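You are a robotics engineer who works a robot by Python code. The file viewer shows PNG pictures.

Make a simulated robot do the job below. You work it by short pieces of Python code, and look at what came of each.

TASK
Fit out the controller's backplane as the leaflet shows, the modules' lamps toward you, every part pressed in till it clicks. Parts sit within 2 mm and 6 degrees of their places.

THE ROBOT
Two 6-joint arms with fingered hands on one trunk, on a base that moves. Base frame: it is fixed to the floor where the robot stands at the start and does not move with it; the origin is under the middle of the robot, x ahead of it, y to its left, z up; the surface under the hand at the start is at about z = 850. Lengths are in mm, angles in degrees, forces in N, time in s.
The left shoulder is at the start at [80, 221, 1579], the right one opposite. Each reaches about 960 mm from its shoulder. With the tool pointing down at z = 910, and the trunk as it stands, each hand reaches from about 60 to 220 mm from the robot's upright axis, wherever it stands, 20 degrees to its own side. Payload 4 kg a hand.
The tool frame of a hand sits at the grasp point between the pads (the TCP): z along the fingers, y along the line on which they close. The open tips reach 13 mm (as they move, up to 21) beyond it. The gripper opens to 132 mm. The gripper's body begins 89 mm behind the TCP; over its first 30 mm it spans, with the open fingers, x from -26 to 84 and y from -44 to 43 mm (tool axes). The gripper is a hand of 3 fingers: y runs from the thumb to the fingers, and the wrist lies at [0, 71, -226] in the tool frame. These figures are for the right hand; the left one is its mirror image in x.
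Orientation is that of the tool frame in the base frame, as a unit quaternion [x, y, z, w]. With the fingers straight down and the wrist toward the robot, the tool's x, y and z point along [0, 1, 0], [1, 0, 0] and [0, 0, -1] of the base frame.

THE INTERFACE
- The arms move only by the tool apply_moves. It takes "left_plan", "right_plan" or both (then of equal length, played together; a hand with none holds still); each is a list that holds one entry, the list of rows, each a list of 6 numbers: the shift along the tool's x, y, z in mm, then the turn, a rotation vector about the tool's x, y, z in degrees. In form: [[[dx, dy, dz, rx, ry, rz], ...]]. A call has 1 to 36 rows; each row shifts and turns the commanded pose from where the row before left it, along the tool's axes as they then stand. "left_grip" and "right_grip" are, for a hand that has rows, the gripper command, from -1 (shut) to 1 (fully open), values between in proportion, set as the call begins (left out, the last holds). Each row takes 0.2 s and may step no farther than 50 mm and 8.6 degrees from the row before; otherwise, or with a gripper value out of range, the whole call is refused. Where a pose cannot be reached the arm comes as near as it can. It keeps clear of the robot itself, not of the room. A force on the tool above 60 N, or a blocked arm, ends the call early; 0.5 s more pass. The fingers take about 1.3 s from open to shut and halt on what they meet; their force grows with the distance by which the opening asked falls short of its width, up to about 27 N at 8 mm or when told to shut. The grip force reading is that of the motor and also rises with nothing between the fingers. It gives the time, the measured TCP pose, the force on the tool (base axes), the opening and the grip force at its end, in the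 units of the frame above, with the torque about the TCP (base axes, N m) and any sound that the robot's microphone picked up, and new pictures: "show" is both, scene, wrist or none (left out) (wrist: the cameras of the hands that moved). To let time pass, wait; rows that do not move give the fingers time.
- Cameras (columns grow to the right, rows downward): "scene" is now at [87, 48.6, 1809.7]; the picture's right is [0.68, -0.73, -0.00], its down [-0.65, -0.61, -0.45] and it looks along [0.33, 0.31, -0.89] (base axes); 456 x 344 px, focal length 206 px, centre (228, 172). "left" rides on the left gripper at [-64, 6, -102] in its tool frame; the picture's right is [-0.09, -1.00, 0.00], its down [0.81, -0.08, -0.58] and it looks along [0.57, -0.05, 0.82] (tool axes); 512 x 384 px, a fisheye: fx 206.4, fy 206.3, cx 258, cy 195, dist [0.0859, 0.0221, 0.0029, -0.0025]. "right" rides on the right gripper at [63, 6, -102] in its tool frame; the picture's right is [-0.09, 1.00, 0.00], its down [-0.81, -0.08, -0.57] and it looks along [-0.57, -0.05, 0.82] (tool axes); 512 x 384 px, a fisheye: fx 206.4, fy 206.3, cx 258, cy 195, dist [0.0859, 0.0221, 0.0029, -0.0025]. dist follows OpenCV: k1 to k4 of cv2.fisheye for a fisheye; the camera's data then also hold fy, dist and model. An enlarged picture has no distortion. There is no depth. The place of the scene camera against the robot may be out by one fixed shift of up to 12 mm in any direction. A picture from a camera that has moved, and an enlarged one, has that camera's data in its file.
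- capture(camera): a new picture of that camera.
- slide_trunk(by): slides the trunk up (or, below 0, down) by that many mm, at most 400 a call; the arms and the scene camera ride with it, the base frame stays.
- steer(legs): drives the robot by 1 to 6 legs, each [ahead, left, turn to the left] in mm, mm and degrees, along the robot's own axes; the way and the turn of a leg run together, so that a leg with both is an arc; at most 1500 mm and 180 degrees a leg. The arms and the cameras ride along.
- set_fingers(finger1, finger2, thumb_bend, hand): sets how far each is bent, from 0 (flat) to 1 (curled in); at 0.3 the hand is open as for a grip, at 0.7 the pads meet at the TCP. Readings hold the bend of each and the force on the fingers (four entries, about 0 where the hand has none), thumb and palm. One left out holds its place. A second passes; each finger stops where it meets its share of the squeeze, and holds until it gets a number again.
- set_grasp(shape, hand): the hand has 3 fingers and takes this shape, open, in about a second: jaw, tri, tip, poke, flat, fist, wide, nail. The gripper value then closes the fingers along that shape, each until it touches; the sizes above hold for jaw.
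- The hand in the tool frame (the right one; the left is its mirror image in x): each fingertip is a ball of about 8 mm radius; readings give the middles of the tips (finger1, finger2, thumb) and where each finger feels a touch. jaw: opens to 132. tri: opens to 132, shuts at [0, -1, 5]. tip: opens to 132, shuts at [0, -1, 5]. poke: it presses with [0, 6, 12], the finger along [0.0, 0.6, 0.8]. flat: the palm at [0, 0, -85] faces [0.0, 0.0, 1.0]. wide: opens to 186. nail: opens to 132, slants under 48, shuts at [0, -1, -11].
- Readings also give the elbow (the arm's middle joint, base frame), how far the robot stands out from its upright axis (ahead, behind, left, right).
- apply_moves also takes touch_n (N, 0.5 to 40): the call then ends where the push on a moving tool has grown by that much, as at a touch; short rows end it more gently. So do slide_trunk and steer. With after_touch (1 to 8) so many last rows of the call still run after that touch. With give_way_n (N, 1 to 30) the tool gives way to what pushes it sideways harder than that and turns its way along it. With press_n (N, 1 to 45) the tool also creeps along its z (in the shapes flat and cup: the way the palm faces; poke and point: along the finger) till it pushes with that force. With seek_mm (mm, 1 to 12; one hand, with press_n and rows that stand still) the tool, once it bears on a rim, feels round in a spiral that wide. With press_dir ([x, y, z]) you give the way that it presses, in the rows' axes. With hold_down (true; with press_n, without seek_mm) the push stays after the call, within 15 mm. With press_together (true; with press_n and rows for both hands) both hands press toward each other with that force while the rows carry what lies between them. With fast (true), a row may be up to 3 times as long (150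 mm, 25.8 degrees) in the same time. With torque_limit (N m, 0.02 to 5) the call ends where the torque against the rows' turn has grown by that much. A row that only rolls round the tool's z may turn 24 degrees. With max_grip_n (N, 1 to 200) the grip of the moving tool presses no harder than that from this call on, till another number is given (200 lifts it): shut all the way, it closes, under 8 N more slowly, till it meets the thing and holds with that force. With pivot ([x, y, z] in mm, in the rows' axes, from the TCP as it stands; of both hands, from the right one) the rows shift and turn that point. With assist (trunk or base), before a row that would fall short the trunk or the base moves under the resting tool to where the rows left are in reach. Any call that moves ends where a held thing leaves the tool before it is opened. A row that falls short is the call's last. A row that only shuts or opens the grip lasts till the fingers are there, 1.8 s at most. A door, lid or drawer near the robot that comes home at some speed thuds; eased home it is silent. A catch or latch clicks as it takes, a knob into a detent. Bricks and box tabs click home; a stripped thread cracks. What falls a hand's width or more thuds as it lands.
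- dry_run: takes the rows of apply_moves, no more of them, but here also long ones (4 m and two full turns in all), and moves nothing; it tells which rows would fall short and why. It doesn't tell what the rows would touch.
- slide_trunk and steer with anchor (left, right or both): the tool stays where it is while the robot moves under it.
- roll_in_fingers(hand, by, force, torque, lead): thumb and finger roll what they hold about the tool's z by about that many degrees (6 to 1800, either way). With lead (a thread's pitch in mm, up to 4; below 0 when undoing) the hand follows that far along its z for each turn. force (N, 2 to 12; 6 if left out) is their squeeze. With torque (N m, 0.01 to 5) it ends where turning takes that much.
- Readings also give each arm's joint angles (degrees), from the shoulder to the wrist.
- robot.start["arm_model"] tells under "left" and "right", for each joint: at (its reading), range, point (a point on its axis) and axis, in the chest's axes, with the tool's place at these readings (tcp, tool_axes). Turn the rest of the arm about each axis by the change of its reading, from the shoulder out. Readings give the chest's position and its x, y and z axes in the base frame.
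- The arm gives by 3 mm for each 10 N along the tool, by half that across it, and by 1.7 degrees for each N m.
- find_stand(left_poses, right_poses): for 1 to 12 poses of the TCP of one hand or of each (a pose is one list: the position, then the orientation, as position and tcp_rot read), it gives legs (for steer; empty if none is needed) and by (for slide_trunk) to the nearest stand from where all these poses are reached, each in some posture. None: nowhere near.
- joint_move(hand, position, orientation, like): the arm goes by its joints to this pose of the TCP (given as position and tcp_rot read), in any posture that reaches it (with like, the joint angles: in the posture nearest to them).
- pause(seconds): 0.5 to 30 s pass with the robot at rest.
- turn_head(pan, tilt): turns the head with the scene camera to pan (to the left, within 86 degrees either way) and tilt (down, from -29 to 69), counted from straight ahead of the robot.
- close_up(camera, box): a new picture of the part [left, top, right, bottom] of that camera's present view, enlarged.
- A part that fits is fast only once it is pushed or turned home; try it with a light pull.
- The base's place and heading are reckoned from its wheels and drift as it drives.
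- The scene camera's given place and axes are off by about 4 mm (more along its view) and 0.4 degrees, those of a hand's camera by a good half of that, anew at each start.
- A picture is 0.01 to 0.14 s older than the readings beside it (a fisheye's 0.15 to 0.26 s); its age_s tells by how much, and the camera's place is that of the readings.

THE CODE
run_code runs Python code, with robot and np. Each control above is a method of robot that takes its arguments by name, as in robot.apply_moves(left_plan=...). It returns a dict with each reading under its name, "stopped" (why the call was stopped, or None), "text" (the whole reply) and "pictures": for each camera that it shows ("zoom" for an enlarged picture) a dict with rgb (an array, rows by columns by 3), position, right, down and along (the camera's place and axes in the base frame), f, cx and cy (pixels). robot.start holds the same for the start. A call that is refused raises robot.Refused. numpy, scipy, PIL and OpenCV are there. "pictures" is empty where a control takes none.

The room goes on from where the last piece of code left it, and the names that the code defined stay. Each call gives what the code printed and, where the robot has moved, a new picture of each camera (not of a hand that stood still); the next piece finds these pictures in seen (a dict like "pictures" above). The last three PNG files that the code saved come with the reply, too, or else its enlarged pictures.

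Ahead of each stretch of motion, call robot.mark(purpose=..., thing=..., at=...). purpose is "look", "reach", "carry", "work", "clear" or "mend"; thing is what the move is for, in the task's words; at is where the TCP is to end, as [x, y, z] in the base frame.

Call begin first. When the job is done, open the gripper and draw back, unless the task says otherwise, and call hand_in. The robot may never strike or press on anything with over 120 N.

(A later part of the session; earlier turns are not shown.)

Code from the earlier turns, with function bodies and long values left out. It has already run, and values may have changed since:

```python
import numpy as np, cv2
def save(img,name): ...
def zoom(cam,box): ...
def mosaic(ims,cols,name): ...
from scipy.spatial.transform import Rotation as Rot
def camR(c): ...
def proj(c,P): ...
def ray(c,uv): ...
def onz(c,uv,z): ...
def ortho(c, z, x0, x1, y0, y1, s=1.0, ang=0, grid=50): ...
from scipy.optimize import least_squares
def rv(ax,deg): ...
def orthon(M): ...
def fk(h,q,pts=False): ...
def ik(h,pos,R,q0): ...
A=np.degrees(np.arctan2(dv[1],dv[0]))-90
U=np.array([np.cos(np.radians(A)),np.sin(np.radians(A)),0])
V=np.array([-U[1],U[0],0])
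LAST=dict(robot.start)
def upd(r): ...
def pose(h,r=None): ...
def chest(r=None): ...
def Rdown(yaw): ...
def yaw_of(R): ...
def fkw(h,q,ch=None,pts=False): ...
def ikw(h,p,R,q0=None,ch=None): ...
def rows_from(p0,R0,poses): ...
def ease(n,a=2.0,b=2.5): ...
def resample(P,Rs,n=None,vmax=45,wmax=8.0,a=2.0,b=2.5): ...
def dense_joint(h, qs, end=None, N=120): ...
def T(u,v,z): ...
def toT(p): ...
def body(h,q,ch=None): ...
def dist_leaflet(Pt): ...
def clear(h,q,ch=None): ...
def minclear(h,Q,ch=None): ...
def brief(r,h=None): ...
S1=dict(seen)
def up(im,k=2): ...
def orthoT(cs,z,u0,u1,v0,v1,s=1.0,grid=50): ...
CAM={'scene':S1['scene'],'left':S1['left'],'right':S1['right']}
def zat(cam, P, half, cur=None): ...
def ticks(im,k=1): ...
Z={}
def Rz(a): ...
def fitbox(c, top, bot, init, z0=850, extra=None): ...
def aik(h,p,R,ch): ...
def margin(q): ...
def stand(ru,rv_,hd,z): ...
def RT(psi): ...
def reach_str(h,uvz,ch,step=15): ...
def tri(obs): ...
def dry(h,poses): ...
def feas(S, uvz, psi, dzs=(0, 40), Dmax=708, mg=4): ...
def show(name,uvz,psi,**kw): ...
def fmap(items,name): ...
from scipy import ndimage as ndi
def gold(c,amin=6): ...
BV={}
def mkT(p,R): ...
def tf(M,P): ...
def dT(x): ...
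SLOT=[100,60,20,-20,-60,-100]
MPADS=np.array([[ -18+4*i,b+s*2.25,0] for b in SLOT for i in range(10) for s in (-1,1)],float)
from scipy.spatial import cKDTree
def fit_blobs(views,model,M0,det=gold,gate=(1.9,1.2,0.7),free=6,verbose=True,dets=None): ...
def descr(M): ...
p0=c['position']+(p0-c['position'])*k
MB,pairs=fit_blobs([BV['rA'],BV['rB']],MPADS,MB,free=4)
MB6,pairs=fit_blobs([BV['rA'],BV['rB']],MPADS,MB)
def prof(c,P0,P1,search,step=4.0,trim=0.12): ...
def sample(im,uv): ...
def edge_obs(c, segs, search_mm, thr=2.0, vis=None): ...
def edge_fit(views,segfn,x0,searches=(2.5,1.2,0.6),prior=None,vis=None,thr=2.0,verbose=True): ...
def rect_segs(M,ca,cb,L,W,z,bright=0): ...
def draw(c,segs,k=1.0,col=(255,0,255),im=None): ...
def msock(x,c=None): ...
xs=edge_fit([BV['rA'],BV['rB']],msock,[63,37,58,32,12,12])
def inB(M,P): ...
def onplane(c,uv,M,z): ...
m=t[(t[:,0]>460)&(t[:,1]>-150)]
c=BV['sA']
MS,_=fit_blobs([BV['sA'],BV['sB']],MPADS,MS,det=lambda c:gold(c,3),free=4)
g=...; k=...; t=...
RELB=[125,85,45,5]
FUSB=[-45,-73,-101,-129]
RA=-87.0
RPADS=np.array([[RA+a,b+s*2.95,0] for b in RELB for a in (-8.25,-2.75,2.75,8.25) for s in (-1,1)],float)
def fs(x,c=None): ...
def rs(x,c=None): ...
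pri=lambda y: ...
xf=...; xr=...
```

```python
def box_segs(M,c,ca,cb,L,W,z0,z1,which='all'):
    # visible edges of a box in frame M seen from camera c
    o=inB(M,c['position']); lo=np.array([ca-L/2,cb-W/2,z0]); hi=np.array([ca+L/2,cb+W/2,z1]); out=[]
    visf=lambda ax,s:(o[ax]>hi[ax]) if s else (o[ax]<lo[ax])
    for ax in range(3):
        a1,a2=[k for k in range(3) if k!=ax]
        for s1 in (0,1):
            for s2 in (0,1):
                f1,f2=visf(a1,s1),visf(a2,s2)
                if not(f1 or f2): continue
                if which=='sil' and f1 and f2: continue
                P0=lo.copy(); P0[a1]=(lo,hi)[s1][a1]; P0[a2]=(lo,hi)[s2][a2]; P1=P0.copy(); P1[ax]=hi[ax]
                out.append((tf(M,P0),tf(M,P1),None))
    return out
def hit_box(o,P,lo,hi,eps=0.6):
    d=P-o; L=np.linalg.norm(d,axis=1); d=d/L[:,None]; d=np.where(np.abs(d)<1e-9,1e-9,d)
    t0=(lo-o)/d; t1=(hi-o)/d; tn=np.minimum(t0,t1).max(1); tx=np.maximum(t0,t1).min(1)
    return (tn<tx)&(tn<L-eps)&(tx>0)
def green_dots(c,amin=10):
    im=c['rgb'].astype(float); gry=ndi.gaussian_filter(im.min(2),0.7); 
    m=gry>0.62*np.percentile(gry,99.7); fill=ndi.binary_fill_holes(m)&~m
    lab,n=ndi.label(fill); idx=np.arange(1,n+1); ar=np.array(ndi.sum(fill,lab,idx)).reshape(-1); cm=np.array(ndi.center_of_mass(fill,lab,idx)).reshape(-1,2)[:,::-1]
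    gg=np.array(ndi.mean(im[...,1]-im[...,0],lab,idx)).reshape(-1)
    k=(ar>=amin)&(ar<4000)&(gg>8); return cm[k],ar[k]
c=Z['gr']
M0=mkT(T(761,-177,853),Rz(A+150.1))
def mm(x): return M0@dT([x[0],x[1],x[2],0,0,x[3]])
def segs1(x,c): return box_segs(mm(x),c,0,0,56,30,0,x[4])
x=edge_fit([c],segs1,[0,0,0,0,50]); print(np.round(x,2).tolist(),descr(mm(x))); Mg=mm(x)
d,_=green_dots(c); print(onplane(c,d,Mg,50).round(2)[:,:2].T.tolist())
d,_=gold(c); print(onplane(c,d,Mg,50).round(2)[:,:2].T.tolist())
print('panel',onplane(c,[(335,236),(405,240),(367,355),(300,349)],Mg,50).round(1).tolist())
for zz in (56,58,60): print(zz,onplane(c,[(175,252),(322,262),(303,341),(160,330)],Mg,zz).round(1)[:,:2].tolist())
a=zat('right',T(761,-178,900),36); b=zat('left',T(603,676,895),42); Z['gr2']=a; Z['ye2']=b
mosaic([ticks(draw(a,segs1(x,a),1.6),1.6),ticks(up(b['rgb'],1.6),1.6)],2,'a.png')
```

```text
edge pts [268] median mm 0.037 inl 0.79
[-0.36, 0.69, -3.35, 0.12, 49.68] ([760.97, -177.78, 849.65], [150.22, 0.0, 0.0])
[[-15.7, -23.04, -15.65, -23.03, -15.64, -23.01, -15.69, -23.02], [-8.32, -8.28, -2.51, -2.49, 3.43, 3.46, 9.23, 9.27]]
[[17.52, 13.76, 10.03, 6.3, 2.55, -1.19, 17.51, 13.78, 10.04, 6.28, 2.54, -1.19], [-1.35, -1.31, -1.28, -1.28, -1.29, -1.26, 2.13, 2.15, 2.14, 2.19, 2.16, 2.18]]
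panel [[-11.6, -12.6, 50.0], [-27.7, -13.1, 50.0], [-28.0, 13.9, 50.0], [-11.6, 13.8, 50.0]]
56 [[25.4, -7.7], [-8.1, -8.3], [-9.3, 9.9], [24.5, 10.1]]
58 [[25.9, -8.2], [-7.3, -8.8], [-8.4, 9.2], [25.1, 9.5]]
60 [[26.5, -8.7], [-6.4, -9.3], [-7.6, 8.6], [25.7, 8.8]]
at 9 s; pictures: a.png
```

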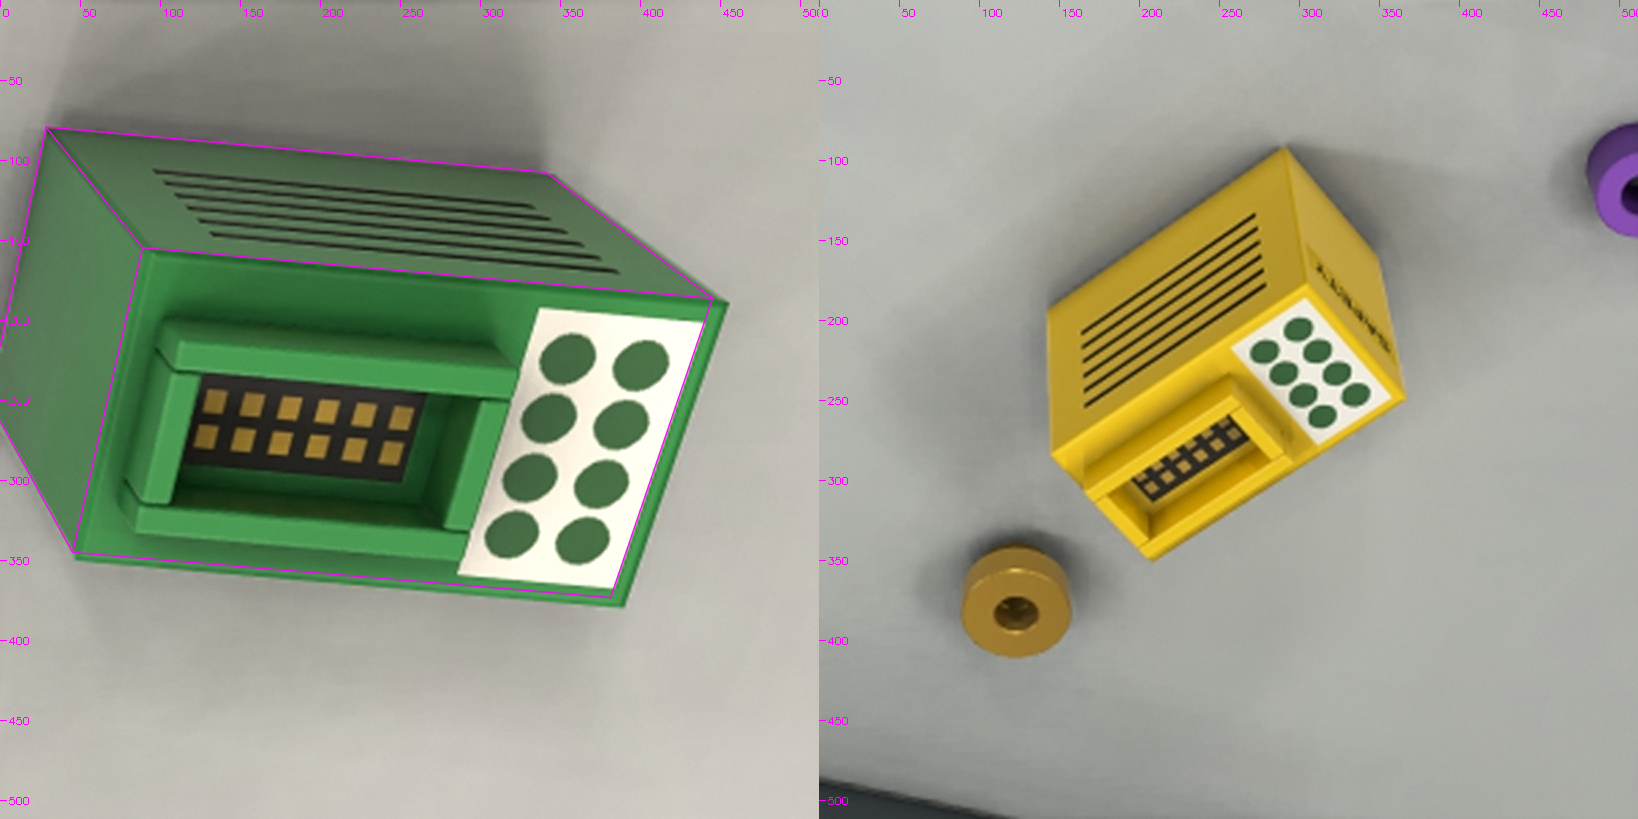

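```python
def fit2(views,segfn,ptfn,x0,searches=(1.5,0.8,0.5),gates=None,prior=None,vis=None,thr=2.0,wp=3.0,verbose=True):
    # edges + blob points. ptfn(x,c)->list of (world points, detector name)
    x=np.array(x0,float); DET={'gold':gold,'dots':green_dots}
    for it,sm in enumerate(searches):
        gate=gates[it] if gates else max(0.8,sm*1.2)
        obs=[edge_obs(c,segfn(x,c),sm,thr,(lambda c_,P:vis(x,c_,P)) if vis else None) if sm>0 else np.zeros((0,7)) for c in views]
        pm=[]
        for c in views:
            L=[]
            for W,nm in (ptfn(x,c) if ptfn else []):
                if '_'+nm not in c: c['_'+nm]=DET[nm](c)[0]
                d=c['_'+nm]
                if len(d)==0: L.append((np.zeros(len(W),bool),np.zeros((0,2)),np.zeros(0))); continue
                sc=c['f']/np.linalg.norm(W-c['position'],axis=1); dd,j=cKDTree(d).query(proj(c,W)); k=dd<gate*sc
                if vis: k&=vis(x,c,W)
                L.append((k,d[j[k]],sc[k]))
            pm.append(L)
        def f(y):
            r=[np.zeros(1)]
            for c,o,L in zip(views,obs,pm):
                if len(o):
                    sg=segfn(y,c); P0=np.array([s[0] for s in sg]); P1=np.array([s[1] for s in sg]); i=np.minimum(o[:,0].astype(int),len(sg)-1)
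                    uv=proj(c,P0[i]+(P1[i]-P0[i])*o[:,1:2]); r.append(((uv-o[:,2:4])*o[:,4:6]).sum(1)/o[:,6])
                if L:
                    for (W,nm),(k,d,sc) in zip(ptfn(y,c),L):
                        if k.any(): r+= [((proj(c,W[k])-d)/sc[:,None]).ravel()]*int(wp)
            if prior is not None: r.append(prior(y))
            return np.concatenate(r)
        s=least_squares(f,x,loss='cauchy',f_scale=max(0.1,max(sm,gate/2)*0.25)); x=s.x
    if verbose: print('edges',[len(o) for o in obs],'pts',[[int(k.sum()) for k,_,_ in L] for L in pm],'med',round(float(np.median(np.abs(s.fun))),3),'inl',round(float((np.abs(s.fun)<0.3).mean()),2))
    return x
MP=dict(H=50,pa=-19,pl=16,pw=26,da=3.65,db=5.8,fa=9,fL=33,fW=18.5,fl=27.5,fw=13,fh=8,gp=3.7,gb=1.7)
def mod_segs(M,c,p=MP,frame=True):
    s=box_segs(M,c,0,0,56,30,0,p['H'])+rect_segs(M,p['pa'],0,p['pl'],p['pw'],p['H']+0.2,1)
    if frame: s+=rect_segs(M,p['fa'],0,p['fL'],p['fW'],p['H']+p['fh'],1)+rect_segs(M,p['fa'],0,p['fl'],p['fw'],p['H']+p['fh'],-1)
    return s
def mod_pts(M,p=MP):
    D=np.array([[p['pa']+sa*p['da'],k*p['db'],p['H']+0.2] for sa in (-1,1) for k in (-1.5,-.5,.5,1.5)])
    G=np.array([[p['fa']+k*p['gp'],sb*p['gb'],p['H']+0.3] for sb in (-1,1) for k in np.arange(6)-2.5])
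    return [(tf(M,D),'dots'),(tf(M,G),'gold')]
def mod_vis(M,c,P,p=MP):
    o=inB(M,c['position']); Q=inB(M,P); H=p['H']; v=np.ones(len(P),bool)
    for s in (-1,1):
        lo=np.array([p['fa']-p['fL']/2,min(s*p['fW'],s*p['fw'])/2,H]); hi=np.array([p['fa']+p['fL']/2,max(s*p['fW'],s*p['fw'])/2,H+p['fh']]); v&=~hit_box(o,Q,lo,hi)
        lo=np.array([p['fa']+min(s*p['fL'],s*p['fl'])/2,-p['fW']/2,H]); hi=np.array([p['fa']+max(s*p['fL'],s*p['fl'])/2,p['fW']/2,H+p['fh']]); v&=~hit_box(o,Q,lo,hi)
    return v
keys=list(MP); Mg0=mkT(T(761.4,-178.2,851.5),Rz(A+150.2)); My0=mkT(T(602.9,675.8,850.3),Rz(A+324))
def pp(x): return dict(zip(keys,x[8:]))
def Mx(x,c): return (Mg0@dT([*x[0:3],0,0,x[3]])) if c is Z['gr2'] else (My0@dT([*x[4:7],0,0,x[7]]))
x0=np.r_[np.zeros(8),[MP[k] for k in keys]]
x=fit2([Z['gr2'],Z['ye2']],lambda x,c:mod_segs(Mx(x,c),c,pp(x)),lambda x,c:mod_pts(Mx(x,c),pp(x)),x0,searches=(1.0,0.8,0.6,0.5),gates=(2,1.5,1,0.8),vis=lambda x,c,P:mod_vis(Mx(x,c),c,P,pp(x)),prior=lambda y:(y[8:]-x0[8:])*0.1)
print({k:round(float(v),2) for k,v in pp(x).items()},descr(Mx(x,Z['gr2'])),descr(Mx(x,Z['ye2'])))
mosaic([draw(c,mod_segs(Mx(x,c),c,pp(x)),1.6) for c in (Z['gr2'],Z['ye2'])],2,'a.png')
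```

```text
edges [828, 467] pts [[8, 12], [8, 5]] med 0.041 inl 0.94
{'H': 49.05, 'pa': -17.99, 'pl': 16.43, 'pw': 26.04, 'da': 3.58, 'db': 5.71, 'fa': 8.93, 'fL': 32.26, 'fW': 18.26, 'fl': 26.72, 'fw': 12.83, 'fh': 7.85, 'gp': 3.65, 'gb': 1.69} ([760.31, -175.61, 857.57], [150.06, 0.0, 0.0]) ([599.96, 674.41, 856.1], [-36.31, 0.0, 0.0])
at 9 s; pictures: a.png
```

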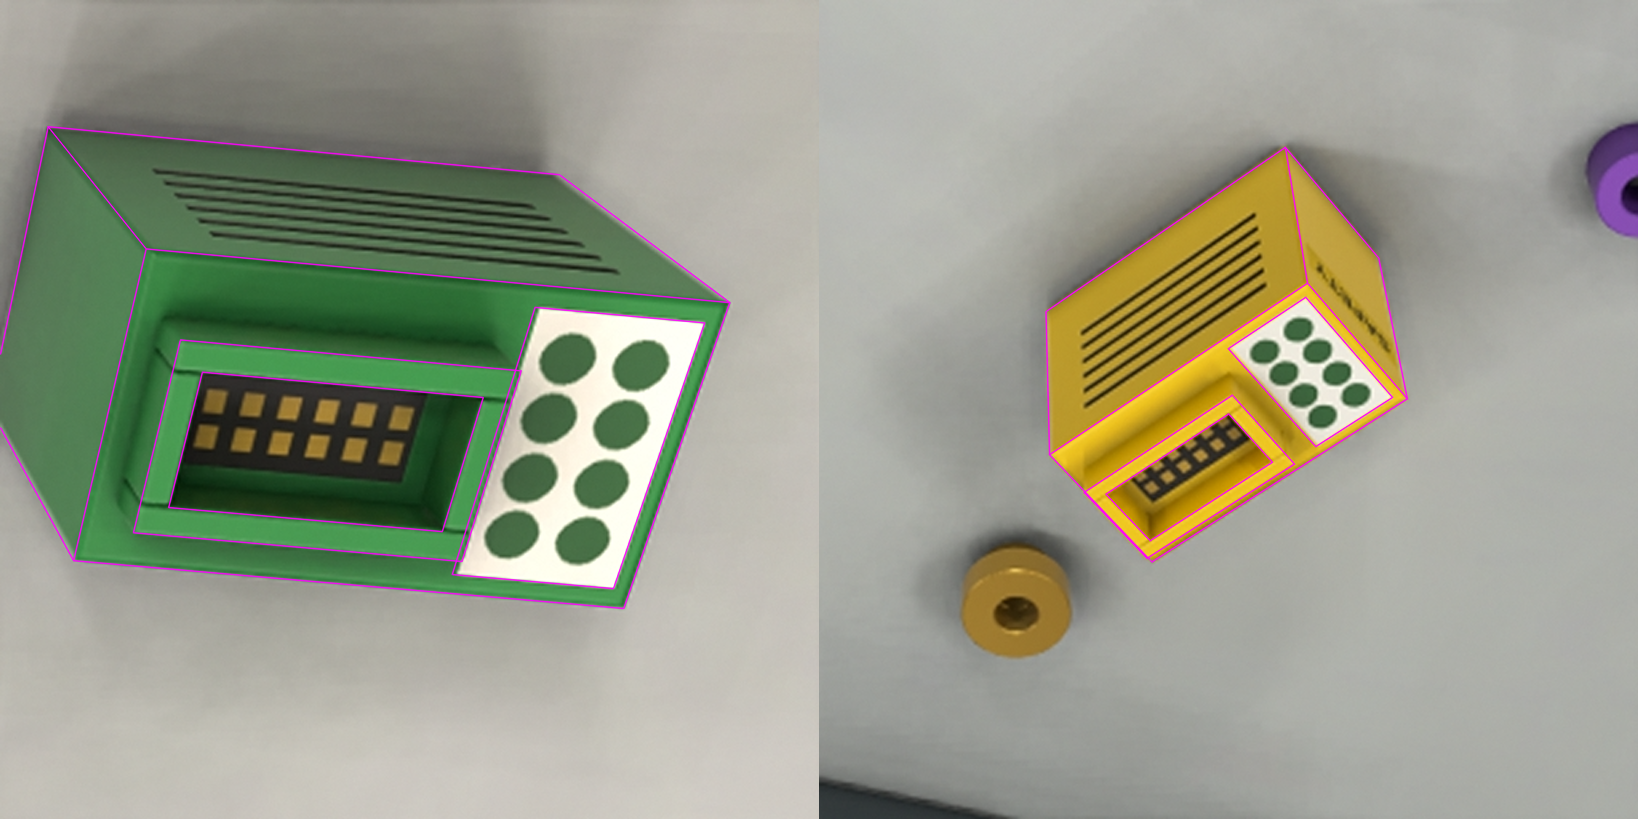

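```python
MP={k:float(v) for k,v in pp(x).items()}
def mod_segs(M,c,p=None,frame=True):
    p=p or MP
    s=box_segs(M,c,0,0,56,30,0,p['H'])+rect_segs(M,p['pa'],0,p['pl'],p['pw'],p['H']+0.2,1)
    if frame: s+=rect_segs(M,p['fa'],0,p['fL'],p['fW'],p['H']+p['fh'],1)+rect_segs(M,p['fa'],0,p['fl'],p['fw'],p['H']+p['fh'],-1)
    return s
mod_pts.__defaults__=(MP,); mod_vis.__defaults__=(MP,)
# sample stand: triangulate a few corners
sa=zat('scene',T(800,600,1000),210); sb=zat('left',T(800,600,1000),230)
mosaic([ticks(up(sa['rgb'],1.7),1.7),ticks(up(sb['rgb'],1.7),1.7)],2,'a.png')
OB={ # name: (u,v,yaw,L,W,top)
 'pins':(605,-195,-82,215,36,932),'plate':(457,-232,0,185,322,882),
 'gray':(533,-458,40.6,56,30,910),'green':(761,-177,150,56,30,910),'red':(835,-400,60,56,30,910),
 'black':(771,872,343,56,30,910),'blue':(805,788,0,56,30,910),'yellow':(602,675,324,56,30,910),
 'gear':(730,-308,0,66,66,880),'post1':(592,810,0,16,16,905),'post2':(592,900,0,16,16,905),'gplate':(450,575,0,105,295,866),'gp1':(455,690,0,8,8,915),'gp2':(455,462,0,8,8,915),
 'gears':(450,870,0,140,130,885),'sample':(810,575,0,150,330,995),'sample2':(810,575,0,70,290,1085),'table':(618,168,0,625,1635,851)}
def dist_box(Pt,b):
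    u,v,yw,L,W,top=b; a=np.radians(yw); du=Pt[:,0]-u; dv=Pt[:,1]-v
    x=np.abs(du*np.cos(a)+dv*np.sin(a))-L/2; y=np.abs(-du*np.sin(a)+dv*np.cos(a))-W/2; z=Pt[:,2]-top
    q=np.c_[x,y,z]; return np.linalg.norm(np.maximum(q,0),axis=1)+np.minimum(q.max(1),0)
OPEN={'left':132,'right':132}; HELD={'left':None,'right':None}
def hand_spheres(h,p,R,w=None):
    sx=1 if h=='right' else -1; w=OPEN[h] if w is None else w; t=w/2+8; tz=np.interp(w,[0,30,70,100,132],[5,10,13,11,5]); kn=np.interp(w,[0,132],[38,62])
    Ls=[([0,71,-226],58),([0,40,-185],46),([0,10,-145],45),([0,0,-112],40),([63*sx,6,-108],24),([60*sx,25,-135],18),([-42*sx,20,-150],24)]
    for xx,s in ((12,1),(-12,1),(0,-1)):
        a=np.array([xx,s*t,tz]); b=np.array([xx,s*kn,-38]); c_=np.array([xx,s*34,-85])
        Ls+=[(a,8.5),(a*.7+b*.3,9.5),(a*.35+b*.65,11),(b,13),((b+c_)/2,13),(c_,15)]
    if HELD[h] is not None: Ls+=HELD[h]
    return np.array([np.r_[p+R@np.array(l,float),r] for l,r in Ls])
def body(h,q,ch=None,pr=None,w=None):
    p,R,P=fkw(h,q,ch,True); S=[]
    if pr is not None: p,R=pr
    for a,b,r in [(P[1],P[3],68),(P[3],P[5],56)]:
        for k in np.linspace(0,1,9): S.append(np.r_[a+(b-a)*k,r])
    return np.vstack([S,hand_spheres(h,p,R,w)])
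def clear(h,q,ch=None,pr=None,skip=(),other=None,w=None):
    S=body(h,q,ch,pr,w); Pt=toT(S[:,:3]); r=S[:,3]
    o=dict(leaf=(dist_leaflet(Pt)-r).min(),wall=(940-Pt[:,0]-r).min(),fence=(Pt[:,1]+705-r).min())
    for k,b in OB.items():
        if k not in skip: o[k]=(dist_box(Pt,b)-r).min()
    if other is not None: o['other']=(np.linalg.norm(S[:,None,:3]-other[None,:,:3],axis=2)-r[:,None]-other[None,:,3]).min()
    return o
def OTH(h): return 'left' if h=='right' else 'right'
def track(h,poses,q0=None,ch=None):
    q=np.array(LAST[h+'_joint angles'] if q0 is None else q0,float); Q=[]; bad=[]
    for i,(p,R) in enumerate(poses):
        qs,D=aik(h,p,R,ch or chest())
        if not qs: bad.append((i,'far',round(D))); Q.append(q); continue
        qn=min(qs,key=lambda a:np.abs(a-q).sum())
        if np.abs(qn-q).max()>45: bad.append((i,'jump'))
        if margin(qn)<0.5: bad.append((i,'lim',qn.round().tolist()))
        q=qn; Q.append(q)
    return np.array(Q),bad
def check(h,poses,skip=(),ch=None,q0=None,other='now',w=None,lim=60):
    Q,bad=track(h,poses,q0,ch)
    if isinstance(other,str): oth=[body(OTH(h),LAST[OTH(h)+'_joint angles'],ch)]*len(Q)
    else: oth=other if other is not None else [None]*len(Q)
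    cs=[clear(h,q,ch,pr,skip,o,w) for q,pr,o in zip(Q,poses,oth)]
    m={k:(round(min(c[k] for c in cs)),int(np.argmin([c[k] for c in cs]))) for k in cs[0]}
    print(h,'rows',len(poses),'bad',bad[:4],'end q',Q[-1].round().tolist(),'minmargin',round(min(margin(q) for q in Q),1),{k:v for k,v in m.items() if v[0]<lim})
    return Q
def RTL(psi,lean=0): return RT(psi)@rv([0,1,0],-lean)
def qfor(h,p,R,ch=None,flip=0):
    qs,D=aik(h,p,R,ch or chest()); assert qs,('far',D); return qs[flip]
def gv(w): return float(np.clip(w/66-1,-1,1))
Rp=RTL(130.6,15); ph=T(533,-458,851+35+65)-Rp@[0,0,10]
qh=qfor('right',ph,Rp); print(qh)
Rs_=RTL(90,15); ps=T(500,-132,869.5+35)-Rs_@[0,0,10]; print(qfor('right',ps,Rs_),qfor('right',ps+[0,0,70],Rs_))
check('right',[(ps+[0,0,k],Rs_) for k in (70,0)],q0=qfor('right',ps,Rs_),w=30)
q0=np.array(LAST['right_joint angles']); qm=(q0+qh)/2; qm[1]+=3; qm[3]+=8; qm[5]=-104
P,Rs,Q=dense_joint('right',[qm,qh],end=(ph,Rp)); pl=resample(P,Rs); check('right',pl)
print(toT(np.array([p for p,R in pl])))
rr=rows_from(*pose('right'),pl); print(robot.dry_run(right_plan=[rr])['text'])
```

```text
[  31.1    6.9    0.    84.    -0.6  -48.7 -156.3]
[-24.2   3.2   0.   80.7 -41.9 -90.  -58.4] [-24.2   2.    0.   93.9 -42.5 -98.8 -66.5]
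right rows 2 bad [] end q [-24.0, 3.0, 0.0, 81.0, -42.0, -90.0, -58.0] minmargin 16.2 {'leaf': (59, 1), 'pins': (54, 1), 'plate': (11, 1), 'table': (42, 1)}
right rows 24 bad [(0, 'far', 727), (1, 'far', 725), (2, 'far', 721)] end q [31.0, 7.0, 0.0, 84.0, -1.0, -49.0, -156.0] minmargin 2.0 {'gray': (54, 20)}
[[ 688.5 -112.2 1089.7]
 [ 703.  -120.  1090.5]
 [ 716.4 -129.5 1092.1]
 [ 726.9 -139.9 1094.2]
 [ 734.  -151.  1096.3]
 [ 737.5 -163.  1098.1]
 [ 737.3 -175.7 1099.2]
 [ 733.2 -189.1 1099. ]
 [ 725.  -203.2 1097.2]
 [ 712.9 -217.9 1093.4]
 [ 696.9 -233.  1087.3]
 [ 679.2 -248.7 1079.1]
 [ 663.  -265.  1069.5]
 [ 647.9 -281.9 1058.7]
 [ 633.7 -299.4 1047. ]
 [ 620.1 -317.7 1034.6]
 [ 607.1 -336.7 1021.9]
 [ 594.4 -356.5 1009.3]
 [ 581.8 -376.9  997.2]
 [ 569.3 -397.9  985.9]
 [ 556.5 -419.3  975.8]
 [ 543.2 -440.8  967. ]
 [ 534.4 -454.6  962.3]
 [ 531.  -459.7  960.7]]
every row is in reach
right fingertips at the last pose, as now bent (base frame): [[626.0, -15.0, 954.0], [630.0, 8.0, 961.0], [775.0, -28.0, 959.0]]
at 9 s; pictures: scene, a.png
```

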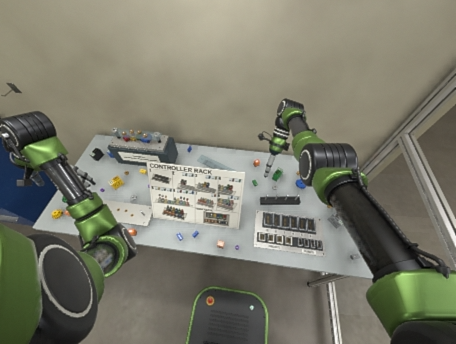

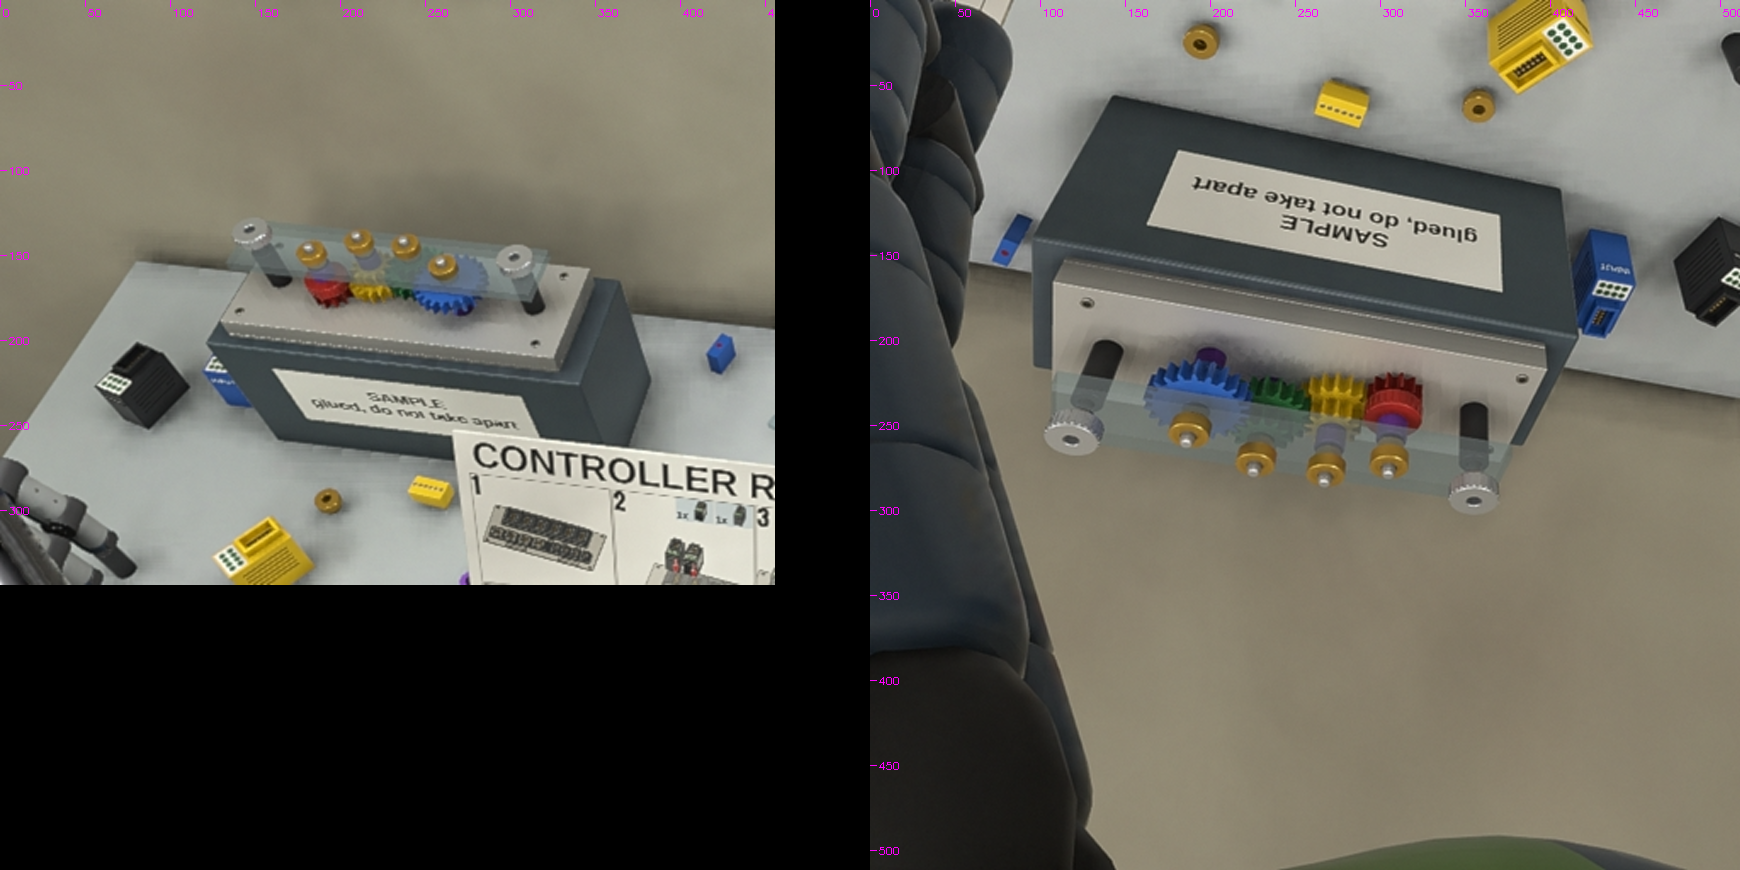

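```python
RAW={}
def cur(cam):
    RAW[cam]=robot.capture(camera=cam)['pictures'][cam]; CAM[cam]=RAW[cam]; return RAW[cam]
for v in list(BV.values())+list(Z.values()):
    for cam in ('left','right','scene'):
        if np.allclose(v['position'],S1[cam]['position'],atol=1): v['raw']=mkT(S1[cam]['position'],camR(S1[cam]).T); v['cam']=cam
LOG=[]
def move(h,poses,grip=None,**kw):
    rows=rows_from(*pose(h),poses); a={h+'_plan':[rows]}
    if grip is not None: a[h+'_grip']=gv(grip); 
    r=upd(robot.apply_moves(**a,**kw)); LOG.append((h,poses[-1],pose(h)))
    if grip is not None: OPEN[h]=max(grip,r[h+'_grip_width'])
    rep(r,h,poses[-1]); return r
def rep(r,h,tgt=None):
    p,R=pose(h,r); s=f"{h} t={r['clock']} stop={r['stopped']} uvz={toT(p).round(1).tolist()} F={r[h+'_force']} w={r[h+'_grip_width']} gf={r[h+'_gripper_force']} q={np.round(r[h+'_joint angles']).astype(int).tolist()} chest={r['chest position'][2]}"
    if tgt is not None:
        e=p-tgt[0]; s+=f" err={np.round([e@U,e@V,e[2]],1).tolist()} rot={np.degrees(Rot.from_matrix(R@tgt[1].T).magnitude()):.2f}"
    print(s)
    for ln in r['text'].split('\n'):
        if (':' not in ln or ln.split(':')[0] not in robot.start) and 'joints allow' not in ln: print('  >>',ln)
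robot.mark(purpose='reach',thing='grey module',at=(ph-[0,0,65]).round().tolist())
r=move('right',pl,grip=68)
print(r['right_fingertips'],r['right_bend'])
```

```text
right t=15.0 stop=None uvz=[528.0, -460.1, 964.3] F=[-0.6, -0.2, -1.0] w=67.2 gf=0.0 q=[32, 6, 0, 86, 0, -49, -157] chest=1577.0 err=[-3.0, -0.4, 3.6] rot=0.27
[[12.1, 41.8, 5.1], [-11.6, 42.3, 4.2], [-0.4, -42.7, 3.8]] [0.5, 0.5, 0.49]
at 15 s; pictures: scene, right
```

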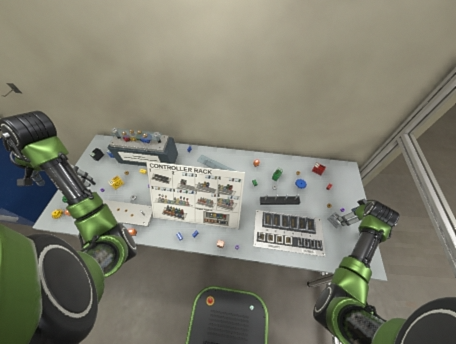

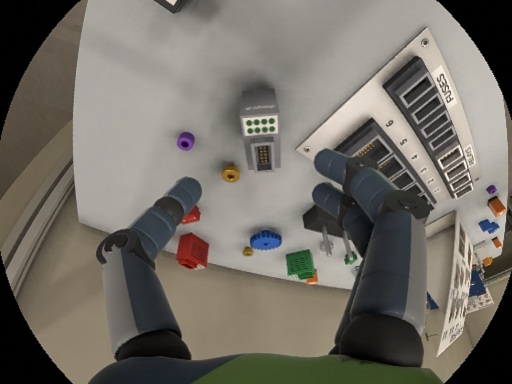

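```python
def zH(cam,P,half):
    c=zat(cam,P,half,RAW[cam]); c['raw']=mkT(RAW[cam]['position'],camR(RAW[cam]).T); c['cam']=cam
    if cam!='scene': c['tool']=mkT(*pose(cam))
    return c
cur('right'); cur('scene')
def planar(M0): return lambda x: M0@dT([x[0],x[1],x[2],0,0,x[3]])
def fit_mod(views,M0,dof=4,gates=(3,2,1.2,0.8,0.8),searches=(0,0,0.9,0.6,0.5),prior=None,visx=None):
    g=(lambda x: M0@dT([x[0],x[1],x[2],0,0,x[3]])) if dof==4 else (lambda x: M0@dT(x))
    def vis(x,c,P):
        v=mod_vis(g(x),c,P)
        return v if visx is None else v&visx(c,P)
    x=fit2(views,lambda x,c:mod_segs(g(x),c),lambda x,c:mod_pts(g(x)),np.zeros(dof),searches=searches,gates=gates,vis=vis,prior=prior)
    return g(x)
def init_mod(c,M0,z=None):
    # coarse: centre and yaw from the eight lamp dots
    d,ar=green_dots(c); Q=onplane(c,d,M0,MP['H']); Q=Q[np.hypot(Q[:,0]-MP['pa'],Q[:,1])<30]
    m=Q.mean(0); w,v=np.linalg.eigh(np.cov(Q[:,:2].T)); a=v[:,0]*np.sign(v[0,0]); yaw=np.degrees(np.arctan2(a[1],a[0]))
    print('dots',len(Q),'yaw',round(yaw,1)); return M0@dT([m[0]-MP['pa']*a[0],m[1]-MP['pa']*a[1],0,0,0,yaw])
c=zH('right',T(533,-458,885),48); Vg=c
Mg=init_mod(c,mkT(T(533,-458,852),Rz(A+40.6))); Mgray=fit_mod([c],Mg); print(descr(Mgray))
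M6=fit_mod([c],Mgray,dof=6,gates=(1,.8),searches=(.6,.5)); print(descr(M6))
c2=zH('right',T(430,-300,875),70); c3=zH('right',T(500,-320,875),50)
mosaic([draw(c,mod_segs(Mgray,c),1.3),draw(c2,fs(xf)+rs(xr)+msock(xs),1.3),draw(c3,msock(xs),1.3)],3,'a.png')
tiles2=[zoom('scene',[x0,y0,x0+76,y0+57]) for x0 in (240,300,330) for y0 in (145,190,230)]
save(orthoT(tiles2,870,290,950,-680,20,1.5),'b.png')
```

```text
dots 8 yaw 0.1
edges [523] pts [[8, 10]] med 0.052 inl 0.97
([537.35, -447.99, 859.3], [40.61, 0.0, 0.0])
edges [523] pts [[8, 10]] med 0.051 inl 0.95
([537.43, -448.08, 859.23], [40.56, 0.07, -0.14])
at 15 s; pictures: a.png, b.png
```

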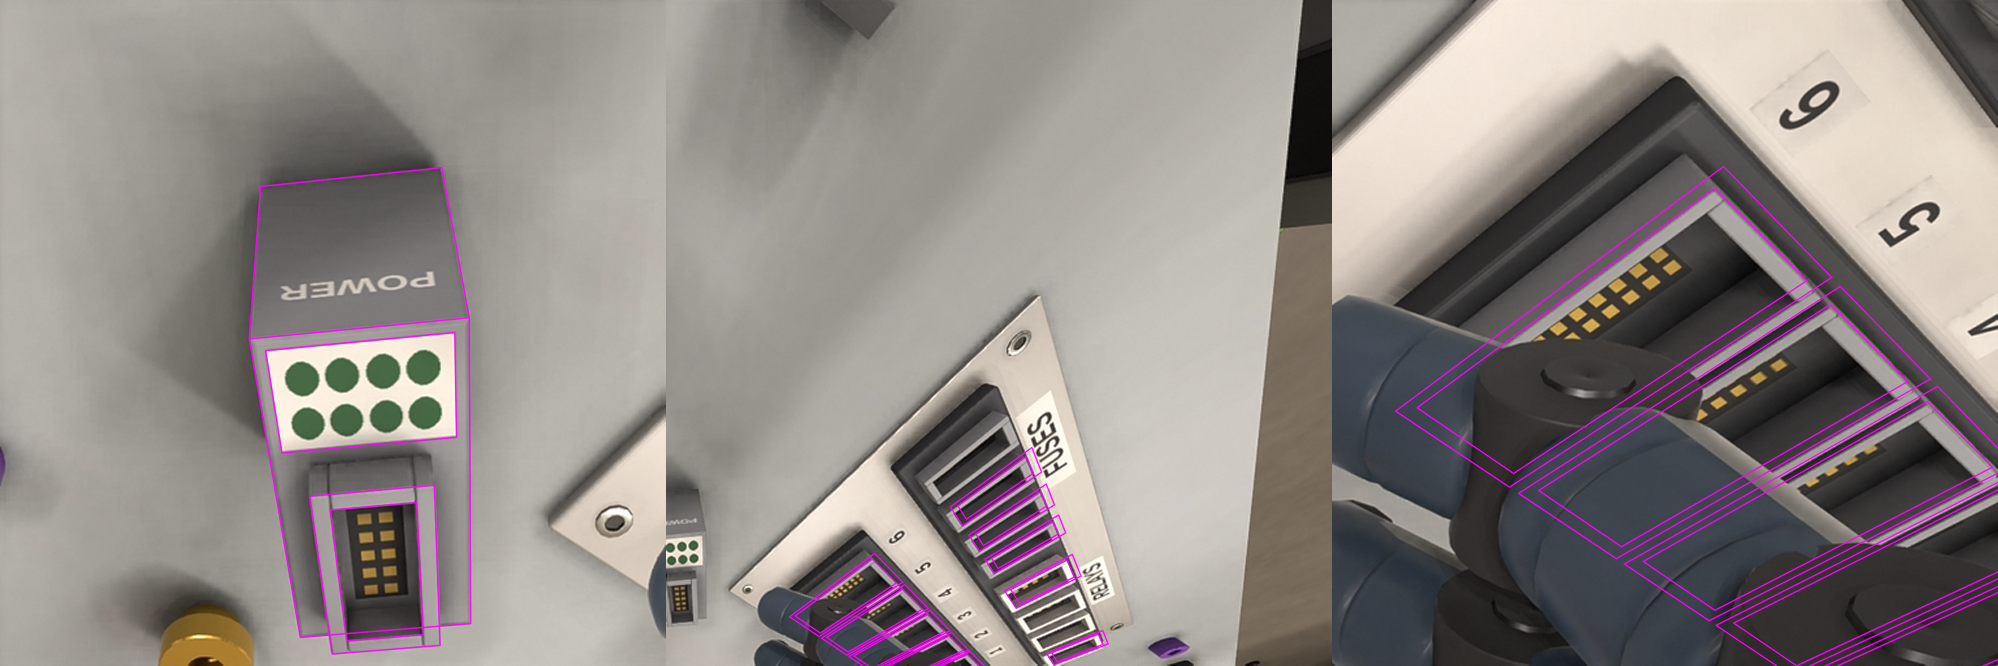

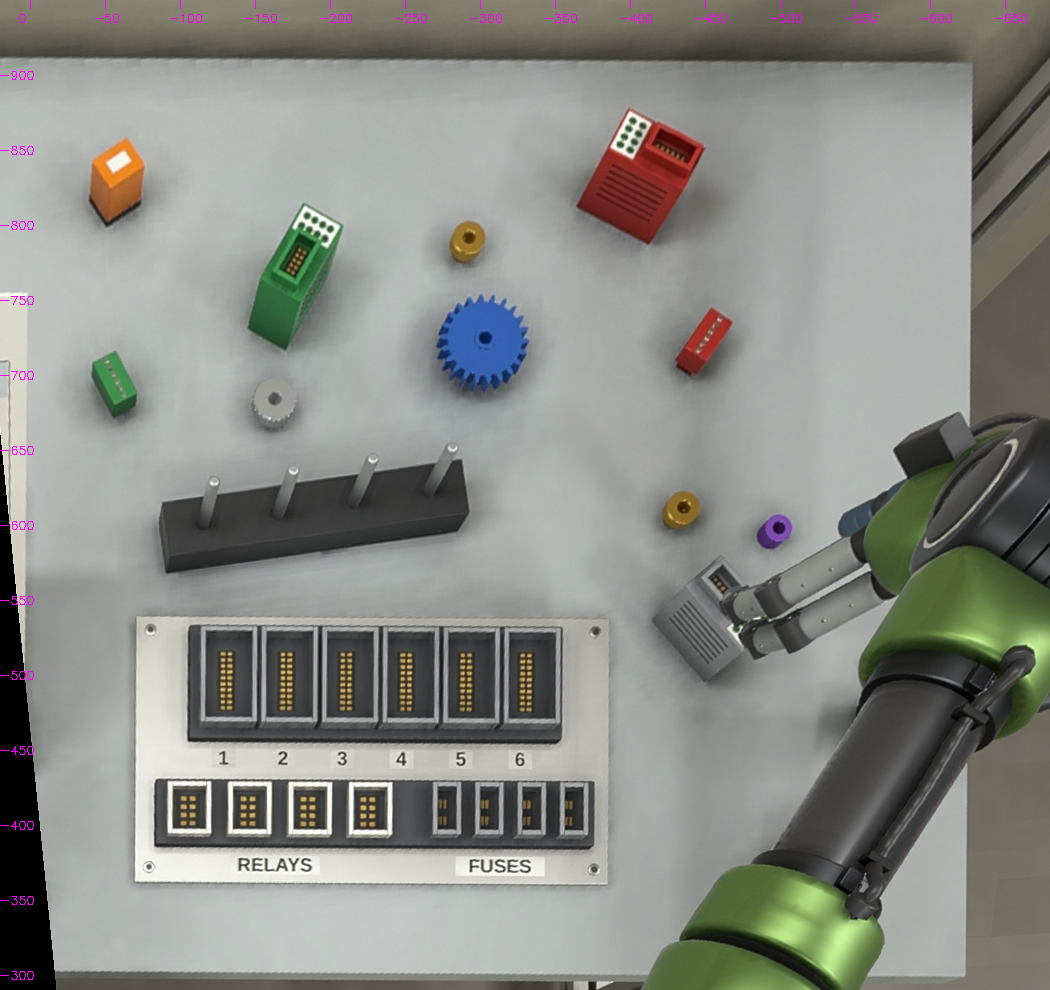

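```python
DEL={'left':np.zeros(6),'right':np.zeros(6),'scene':np.zeros(6)}
def corr(c,d=None):
    # picture c with its mount correction applied (shares pixels and caches)
    d=DEL[c['cam']] if d is None else d; G=c['raw']@dT(d)@np.linalg.inv(c['raw'])
    o=dict(c); o['position']=tf(G,c['position'])
    for k in ('right','down','along'): o[k]=G[:3,:3]@c[k]
    o['G']=G; return o
def Gof(c,d): return c['raw']@dT(d)@np.linalg.inv(c['raw'])
FILLED={}   # key -> (part frame in backplane frame, kind)
def bp_segs(M):
    s=[]
    for i,b in enumerate(SLOT):
        if ('m',i) not in FILLED: s+=rect_segs(M,0,b,62.98,36.77,11.65,1)+rect_segs(M,0,b,57.28,31.22,11.65,-1)
    for i,b in enumerate(RELB):
        if ('r',i) not in FILLED: s+=rect_segs(M,RA,b,34.44,28.48,7.6,1)+rect_segs(M,RA,b,28.68,22.7,7.6,-1)
    for i,b in enumerate(FUSB):
        if ('f',i) not in FILLED: s+=rect_segs(M,RA,b,34.16,18.3,9.5,1)+rect_segs(M,RA,b,28.82,12.81,9.5,-1)
    return s
def pad_ok(M,c,P,ca,cb,L,W,hh,m=1.5):
    o=inB(M,c['position']); t=(hh-P[:,2])/(o[2]-P[:,2]); Q=P+(o-P)*t[:,None]
    return (np.abs(Q[:,0]-ca)<L/2-m)&(np.abs(Q[:,1]-cb)<W/2-m)
def bp_pads(M,c):
    out=[]
    for i,b in enumerate(SLOT):
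        if ('m',i) in FILLED: continue
        P=MPADS[np.abs(MPADS[:,1]-b)<5]; out.append(P[pad_ok(M,c,P,0,b,57,31,11.7)])
    for i,b in enumerate(RELB):
        if ('r',i) in FILLED: continue
        P=RPADS[np.abs(RPADS[:,1]-b)<5]; out.append(P[pad_ok(M,c,P,RA,b,28.7,22.7,7.6,2.2)])
    return np.vstack(out+[np.zeros((0,3))])
def hand_vis(c,P):
    if 'fing' not in c: return np.ones(len(P),bool)
    S=c['fing']; o=c['position']; d=P-o; L=np.linalg.norm(d,axis=1); d=d/L[:,None]
    t=np.clip((S[:,:3]-o)@d.T,0,L[None,:]); Q=o+t[...,None]*d[None]; return (np.linalg.norm(Q-S[:,None,:3],axis=2)>S[:,3:4]).all(0)
def finger_spheres(h,r=None):
    r=r or LAST; p,R=pose(h,r); S=[]
    for t in np.array(r[h+'_fingertips']):
        s=np.sign(t[1]) if abs(t[1])>3 else 1; kn=np.array([t[0],s*np.interp(abs(t[1]),[8,74],[44,62]),-36]); b=np.array([t[0],s*34,-85])
        for k in np.linspace(0,1,8): S.append(np.r_[p+R@(t+(kn-t)*k),9.5+5*k])
        for k in np.linspace(0.2,1,4): S.append(np.r_[p+R@(kn+(b-kn)*k),15])
    return np.array(S)
def zH(cam,P,half):
    c=zat(cam,P,half,RAW[cam]); c['raw']=mkT(RAW[cam]['position'],camR(RAW[cam]).T); c['cam']=cam
    if cam!='scene': c['tool']=mkT(*pose(cam)); c['fing']=finger_spheres(cam)
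    return c
def fit_bp(views,M0,dof=4,searches=(2.2,1.2,0.7,0.5),visx=None,prior=None):
    g=(lambda x: M0@dT([x[0],x[1],x[2],0,0,x[3]])) if dof==4 else (lambda x: M0@dT(x))
    pads={id(c):bp_pads(M0,c) for c in views}
    def vis(x,c,P):
        v=hand_vis(c,P)
        return v if visx is None else v&visx(c,P)
    x=fit2(views,lambda x,c:bp_segs(g(x)),lambda x,c:[(tf(g(x),pads[id(c)]),'gold')] if len(pads[id(c)]) else [],np.zeros(dof),searches=searches,gates=[min(1.8,max(0.7,s)) for s in searches],vis=vis,prior=prior)
    return g(x)
c2=zH('right',T(412,-325,878),38); c4=zH('right',T(412,-190,878),55); c3=zH('right',T(480,-290,878),45)
# coarse start: corner of slot 6 picked by hand
M1=MB6.copy(); cc=zH('right',T(500,-320,875),50)
P=onplane(cc,[((1719-1332)/1.3,191/1.3)],MB6,11.65)[0]; print(P); M1=MB6@dT([P[0]+31.5,P[1]+118.4,0,0,0,0])
M2=fit_bp([c2,c3,c4],M1,dof=6,searches=(2.5,2.0,1.2,0.7,0.5)); print(descr(M2),descr(MB6))
mosaic([draw(c,bp_segs(M2),1.3) for c in (c2,c3,c4)],3,'a.png')
```

```text
[ -28.8 -114.4   11.7]
edges [1029, 412, 1221] pts [[0], [3], [0]] med 0.073 inl 0.93
([503.29, -229.7, 870.02], [-0.48, -0.08, -0.1]) ([500.04, -232.66, 869.26], [-0.41, 0.14, -0.23])
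at 15 s; pictures: a.png
```

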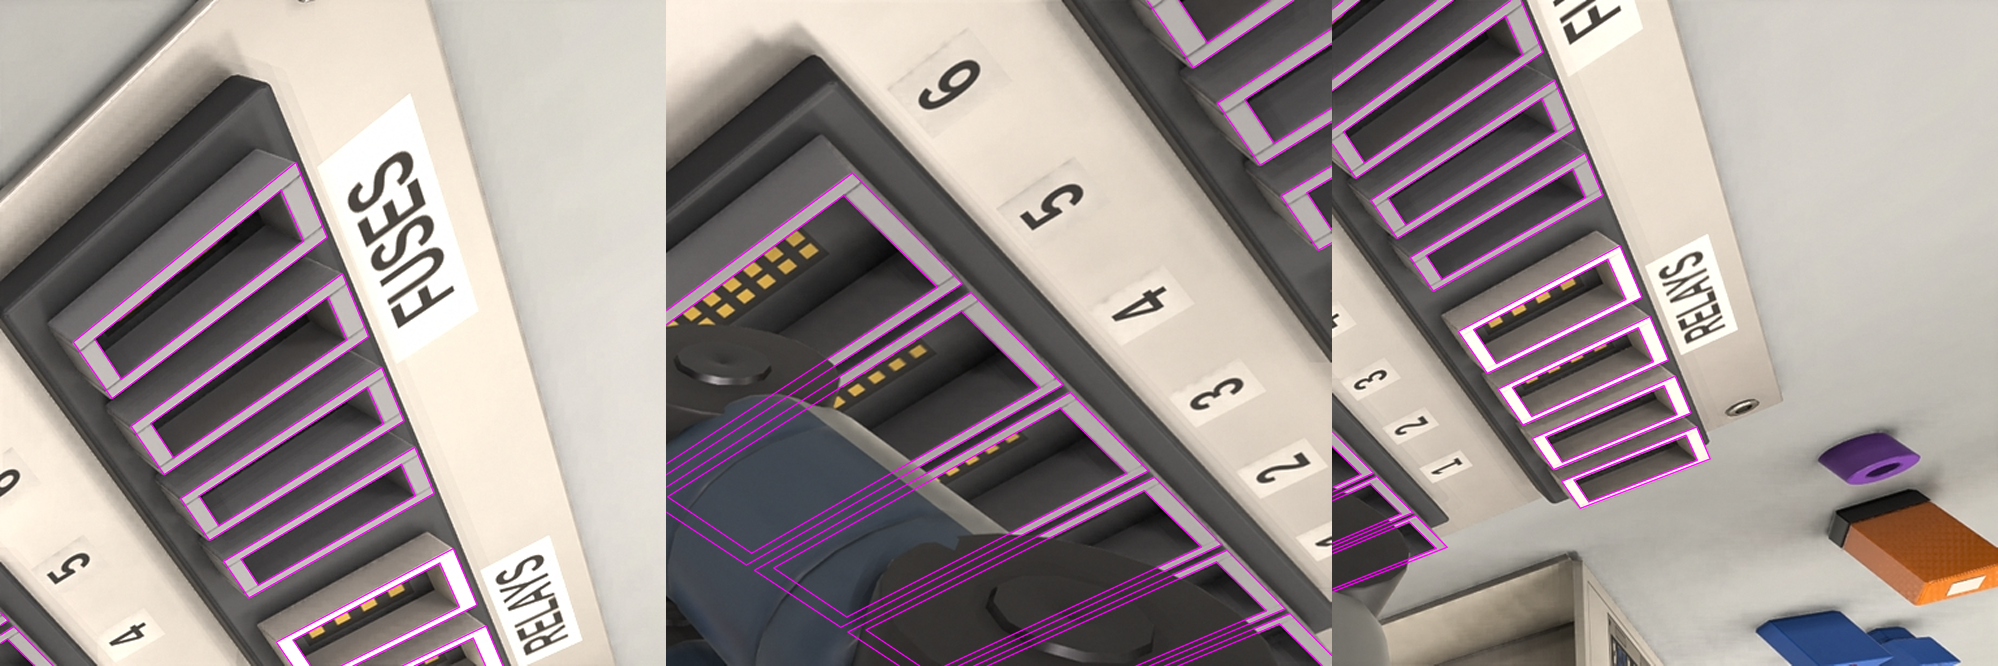

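```python
CAL={'left':[],'right':[]}   # (group, raw camera pose, measured object pose (uncorrected), ref point in object frame, sigma mm, sigma deg)
def addcal(h,grp,c,Mcorr,ref=(0,0,0),sp=0.4,sr=0.12):
    G=c.get('G',np.eye(4)); CAL[h].append((grp,c['raw'],np.linalg.inv(G)@Mcorr,np.array(ref,float),sp,sr))
def solvecal(h,verbose=True):
    L=CAL[h]; gs=sorted(set(l[0] for l in L)); M0={}
    for l in L:
        if l[0] not in M0: M0[l[0]]=mkT(l[2][:3,3],Rz(np.degrees(np.arctan2(l[2][1,0],l[2][0,0]))))
    def f(x):
        r=[x[:3]/1.8,x[3:6]/0.2]
        for g,raw,M,ref,sp,sr in L:
            k=gs.index(g); y=x[6+4*k:10+4*k]; Mo=M0[g]@dT([y[0],y[1],y[2],0,0,y[3]]); Mc=raw@dT(x[:6])@np.linalg.inv(raw)@M
            r+=[(tf(Mc,ref)-tf(Mo,ref))/sp,np.degrees(Rot.from_matrix(Mc[:3,:3]@Mo[:3,:3].T).as_rotvec())/sr]
        return np.concatenate(r)
    s=least_squares(f,np.zeros(6+4*len(gs)),loss='soft_l1',f_scale=2); DEL[h]=s.x[:6]
    out={g:M0[g]@dT([*s.x[6+4*k:9+4*k],0,0,s.x[9+4*k]]) for k,g in enumerate(gs)}
    if verbose:
        cov=np.linalg.inv(s.jac.T@s.jac); print('DEL',s.x[:6].round(2).tolist(),'sd',np.sqrt(np.diag(cov))[:6].round(2).tolist())
        for l,rr in list(zip(L,s.fun[6:].reshape(-1,6)))[-6:]: print('  ',l[0],(rr[:3]*l[4]).round(2).tolist(),(rr[3:]*l[5]).round(2).tolist())
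    return out
addcal('right','bp0',BV['rA'],MB6,(0,0,0),0.6); addcal('right','bp0',c2,M2,(-60,-70,0))
addcal('right','gray0',Vg,M6,(0,0,50),0.4,0.2)
o=solvecal('right'); MBP=o['bp0']; Mgray=o['gray0']; print(descr(MBP),descr(Mgray))
ZT=857.5
for k in OB: 
    b=list(OB[k]); b[5]+=6; OB[k]=tuple(b)
a=zH('right',pose('right')[0]+pose('right')[1]@[0,0,-5],60); ca=corr(a); im=up(a['rgb'],1.5)
for t in LAST['right_fingertips']:
    P=tf(a['tool'],t); q=proj(ca,P)*1.5; cv2.circle(im,tuple(np.round(q).astype(int)),int(8*a['f']*1.5/np.linalg.norm(P-a['position'])),(255,0,255),1)
save(im,'a.png')
```

```text
DEL [0.15, -1.41, -1.3, 0.07, 0.03, 0.04] sd [0.9, 1.41, 1.5, 0.08, 0.12, 0.14]
   bp0 [-0.01, -0.04, -0.49] [-0.19, -0.06, 0.03]
   bp0 [0.01, 0.02, 0.21] [-0.08, -0.06, -0.03]
   gray0 [-0.0, 0.0, -0.0] [-0.15, -0.07, 0.0]
([501.35, -230.67, 869.61], [-0.45, 0.0, 0.0]) ([535.56, -448.94, 858.87], [40.56, 0.0, 0.0])
at 15 s; pictures: a.png
```

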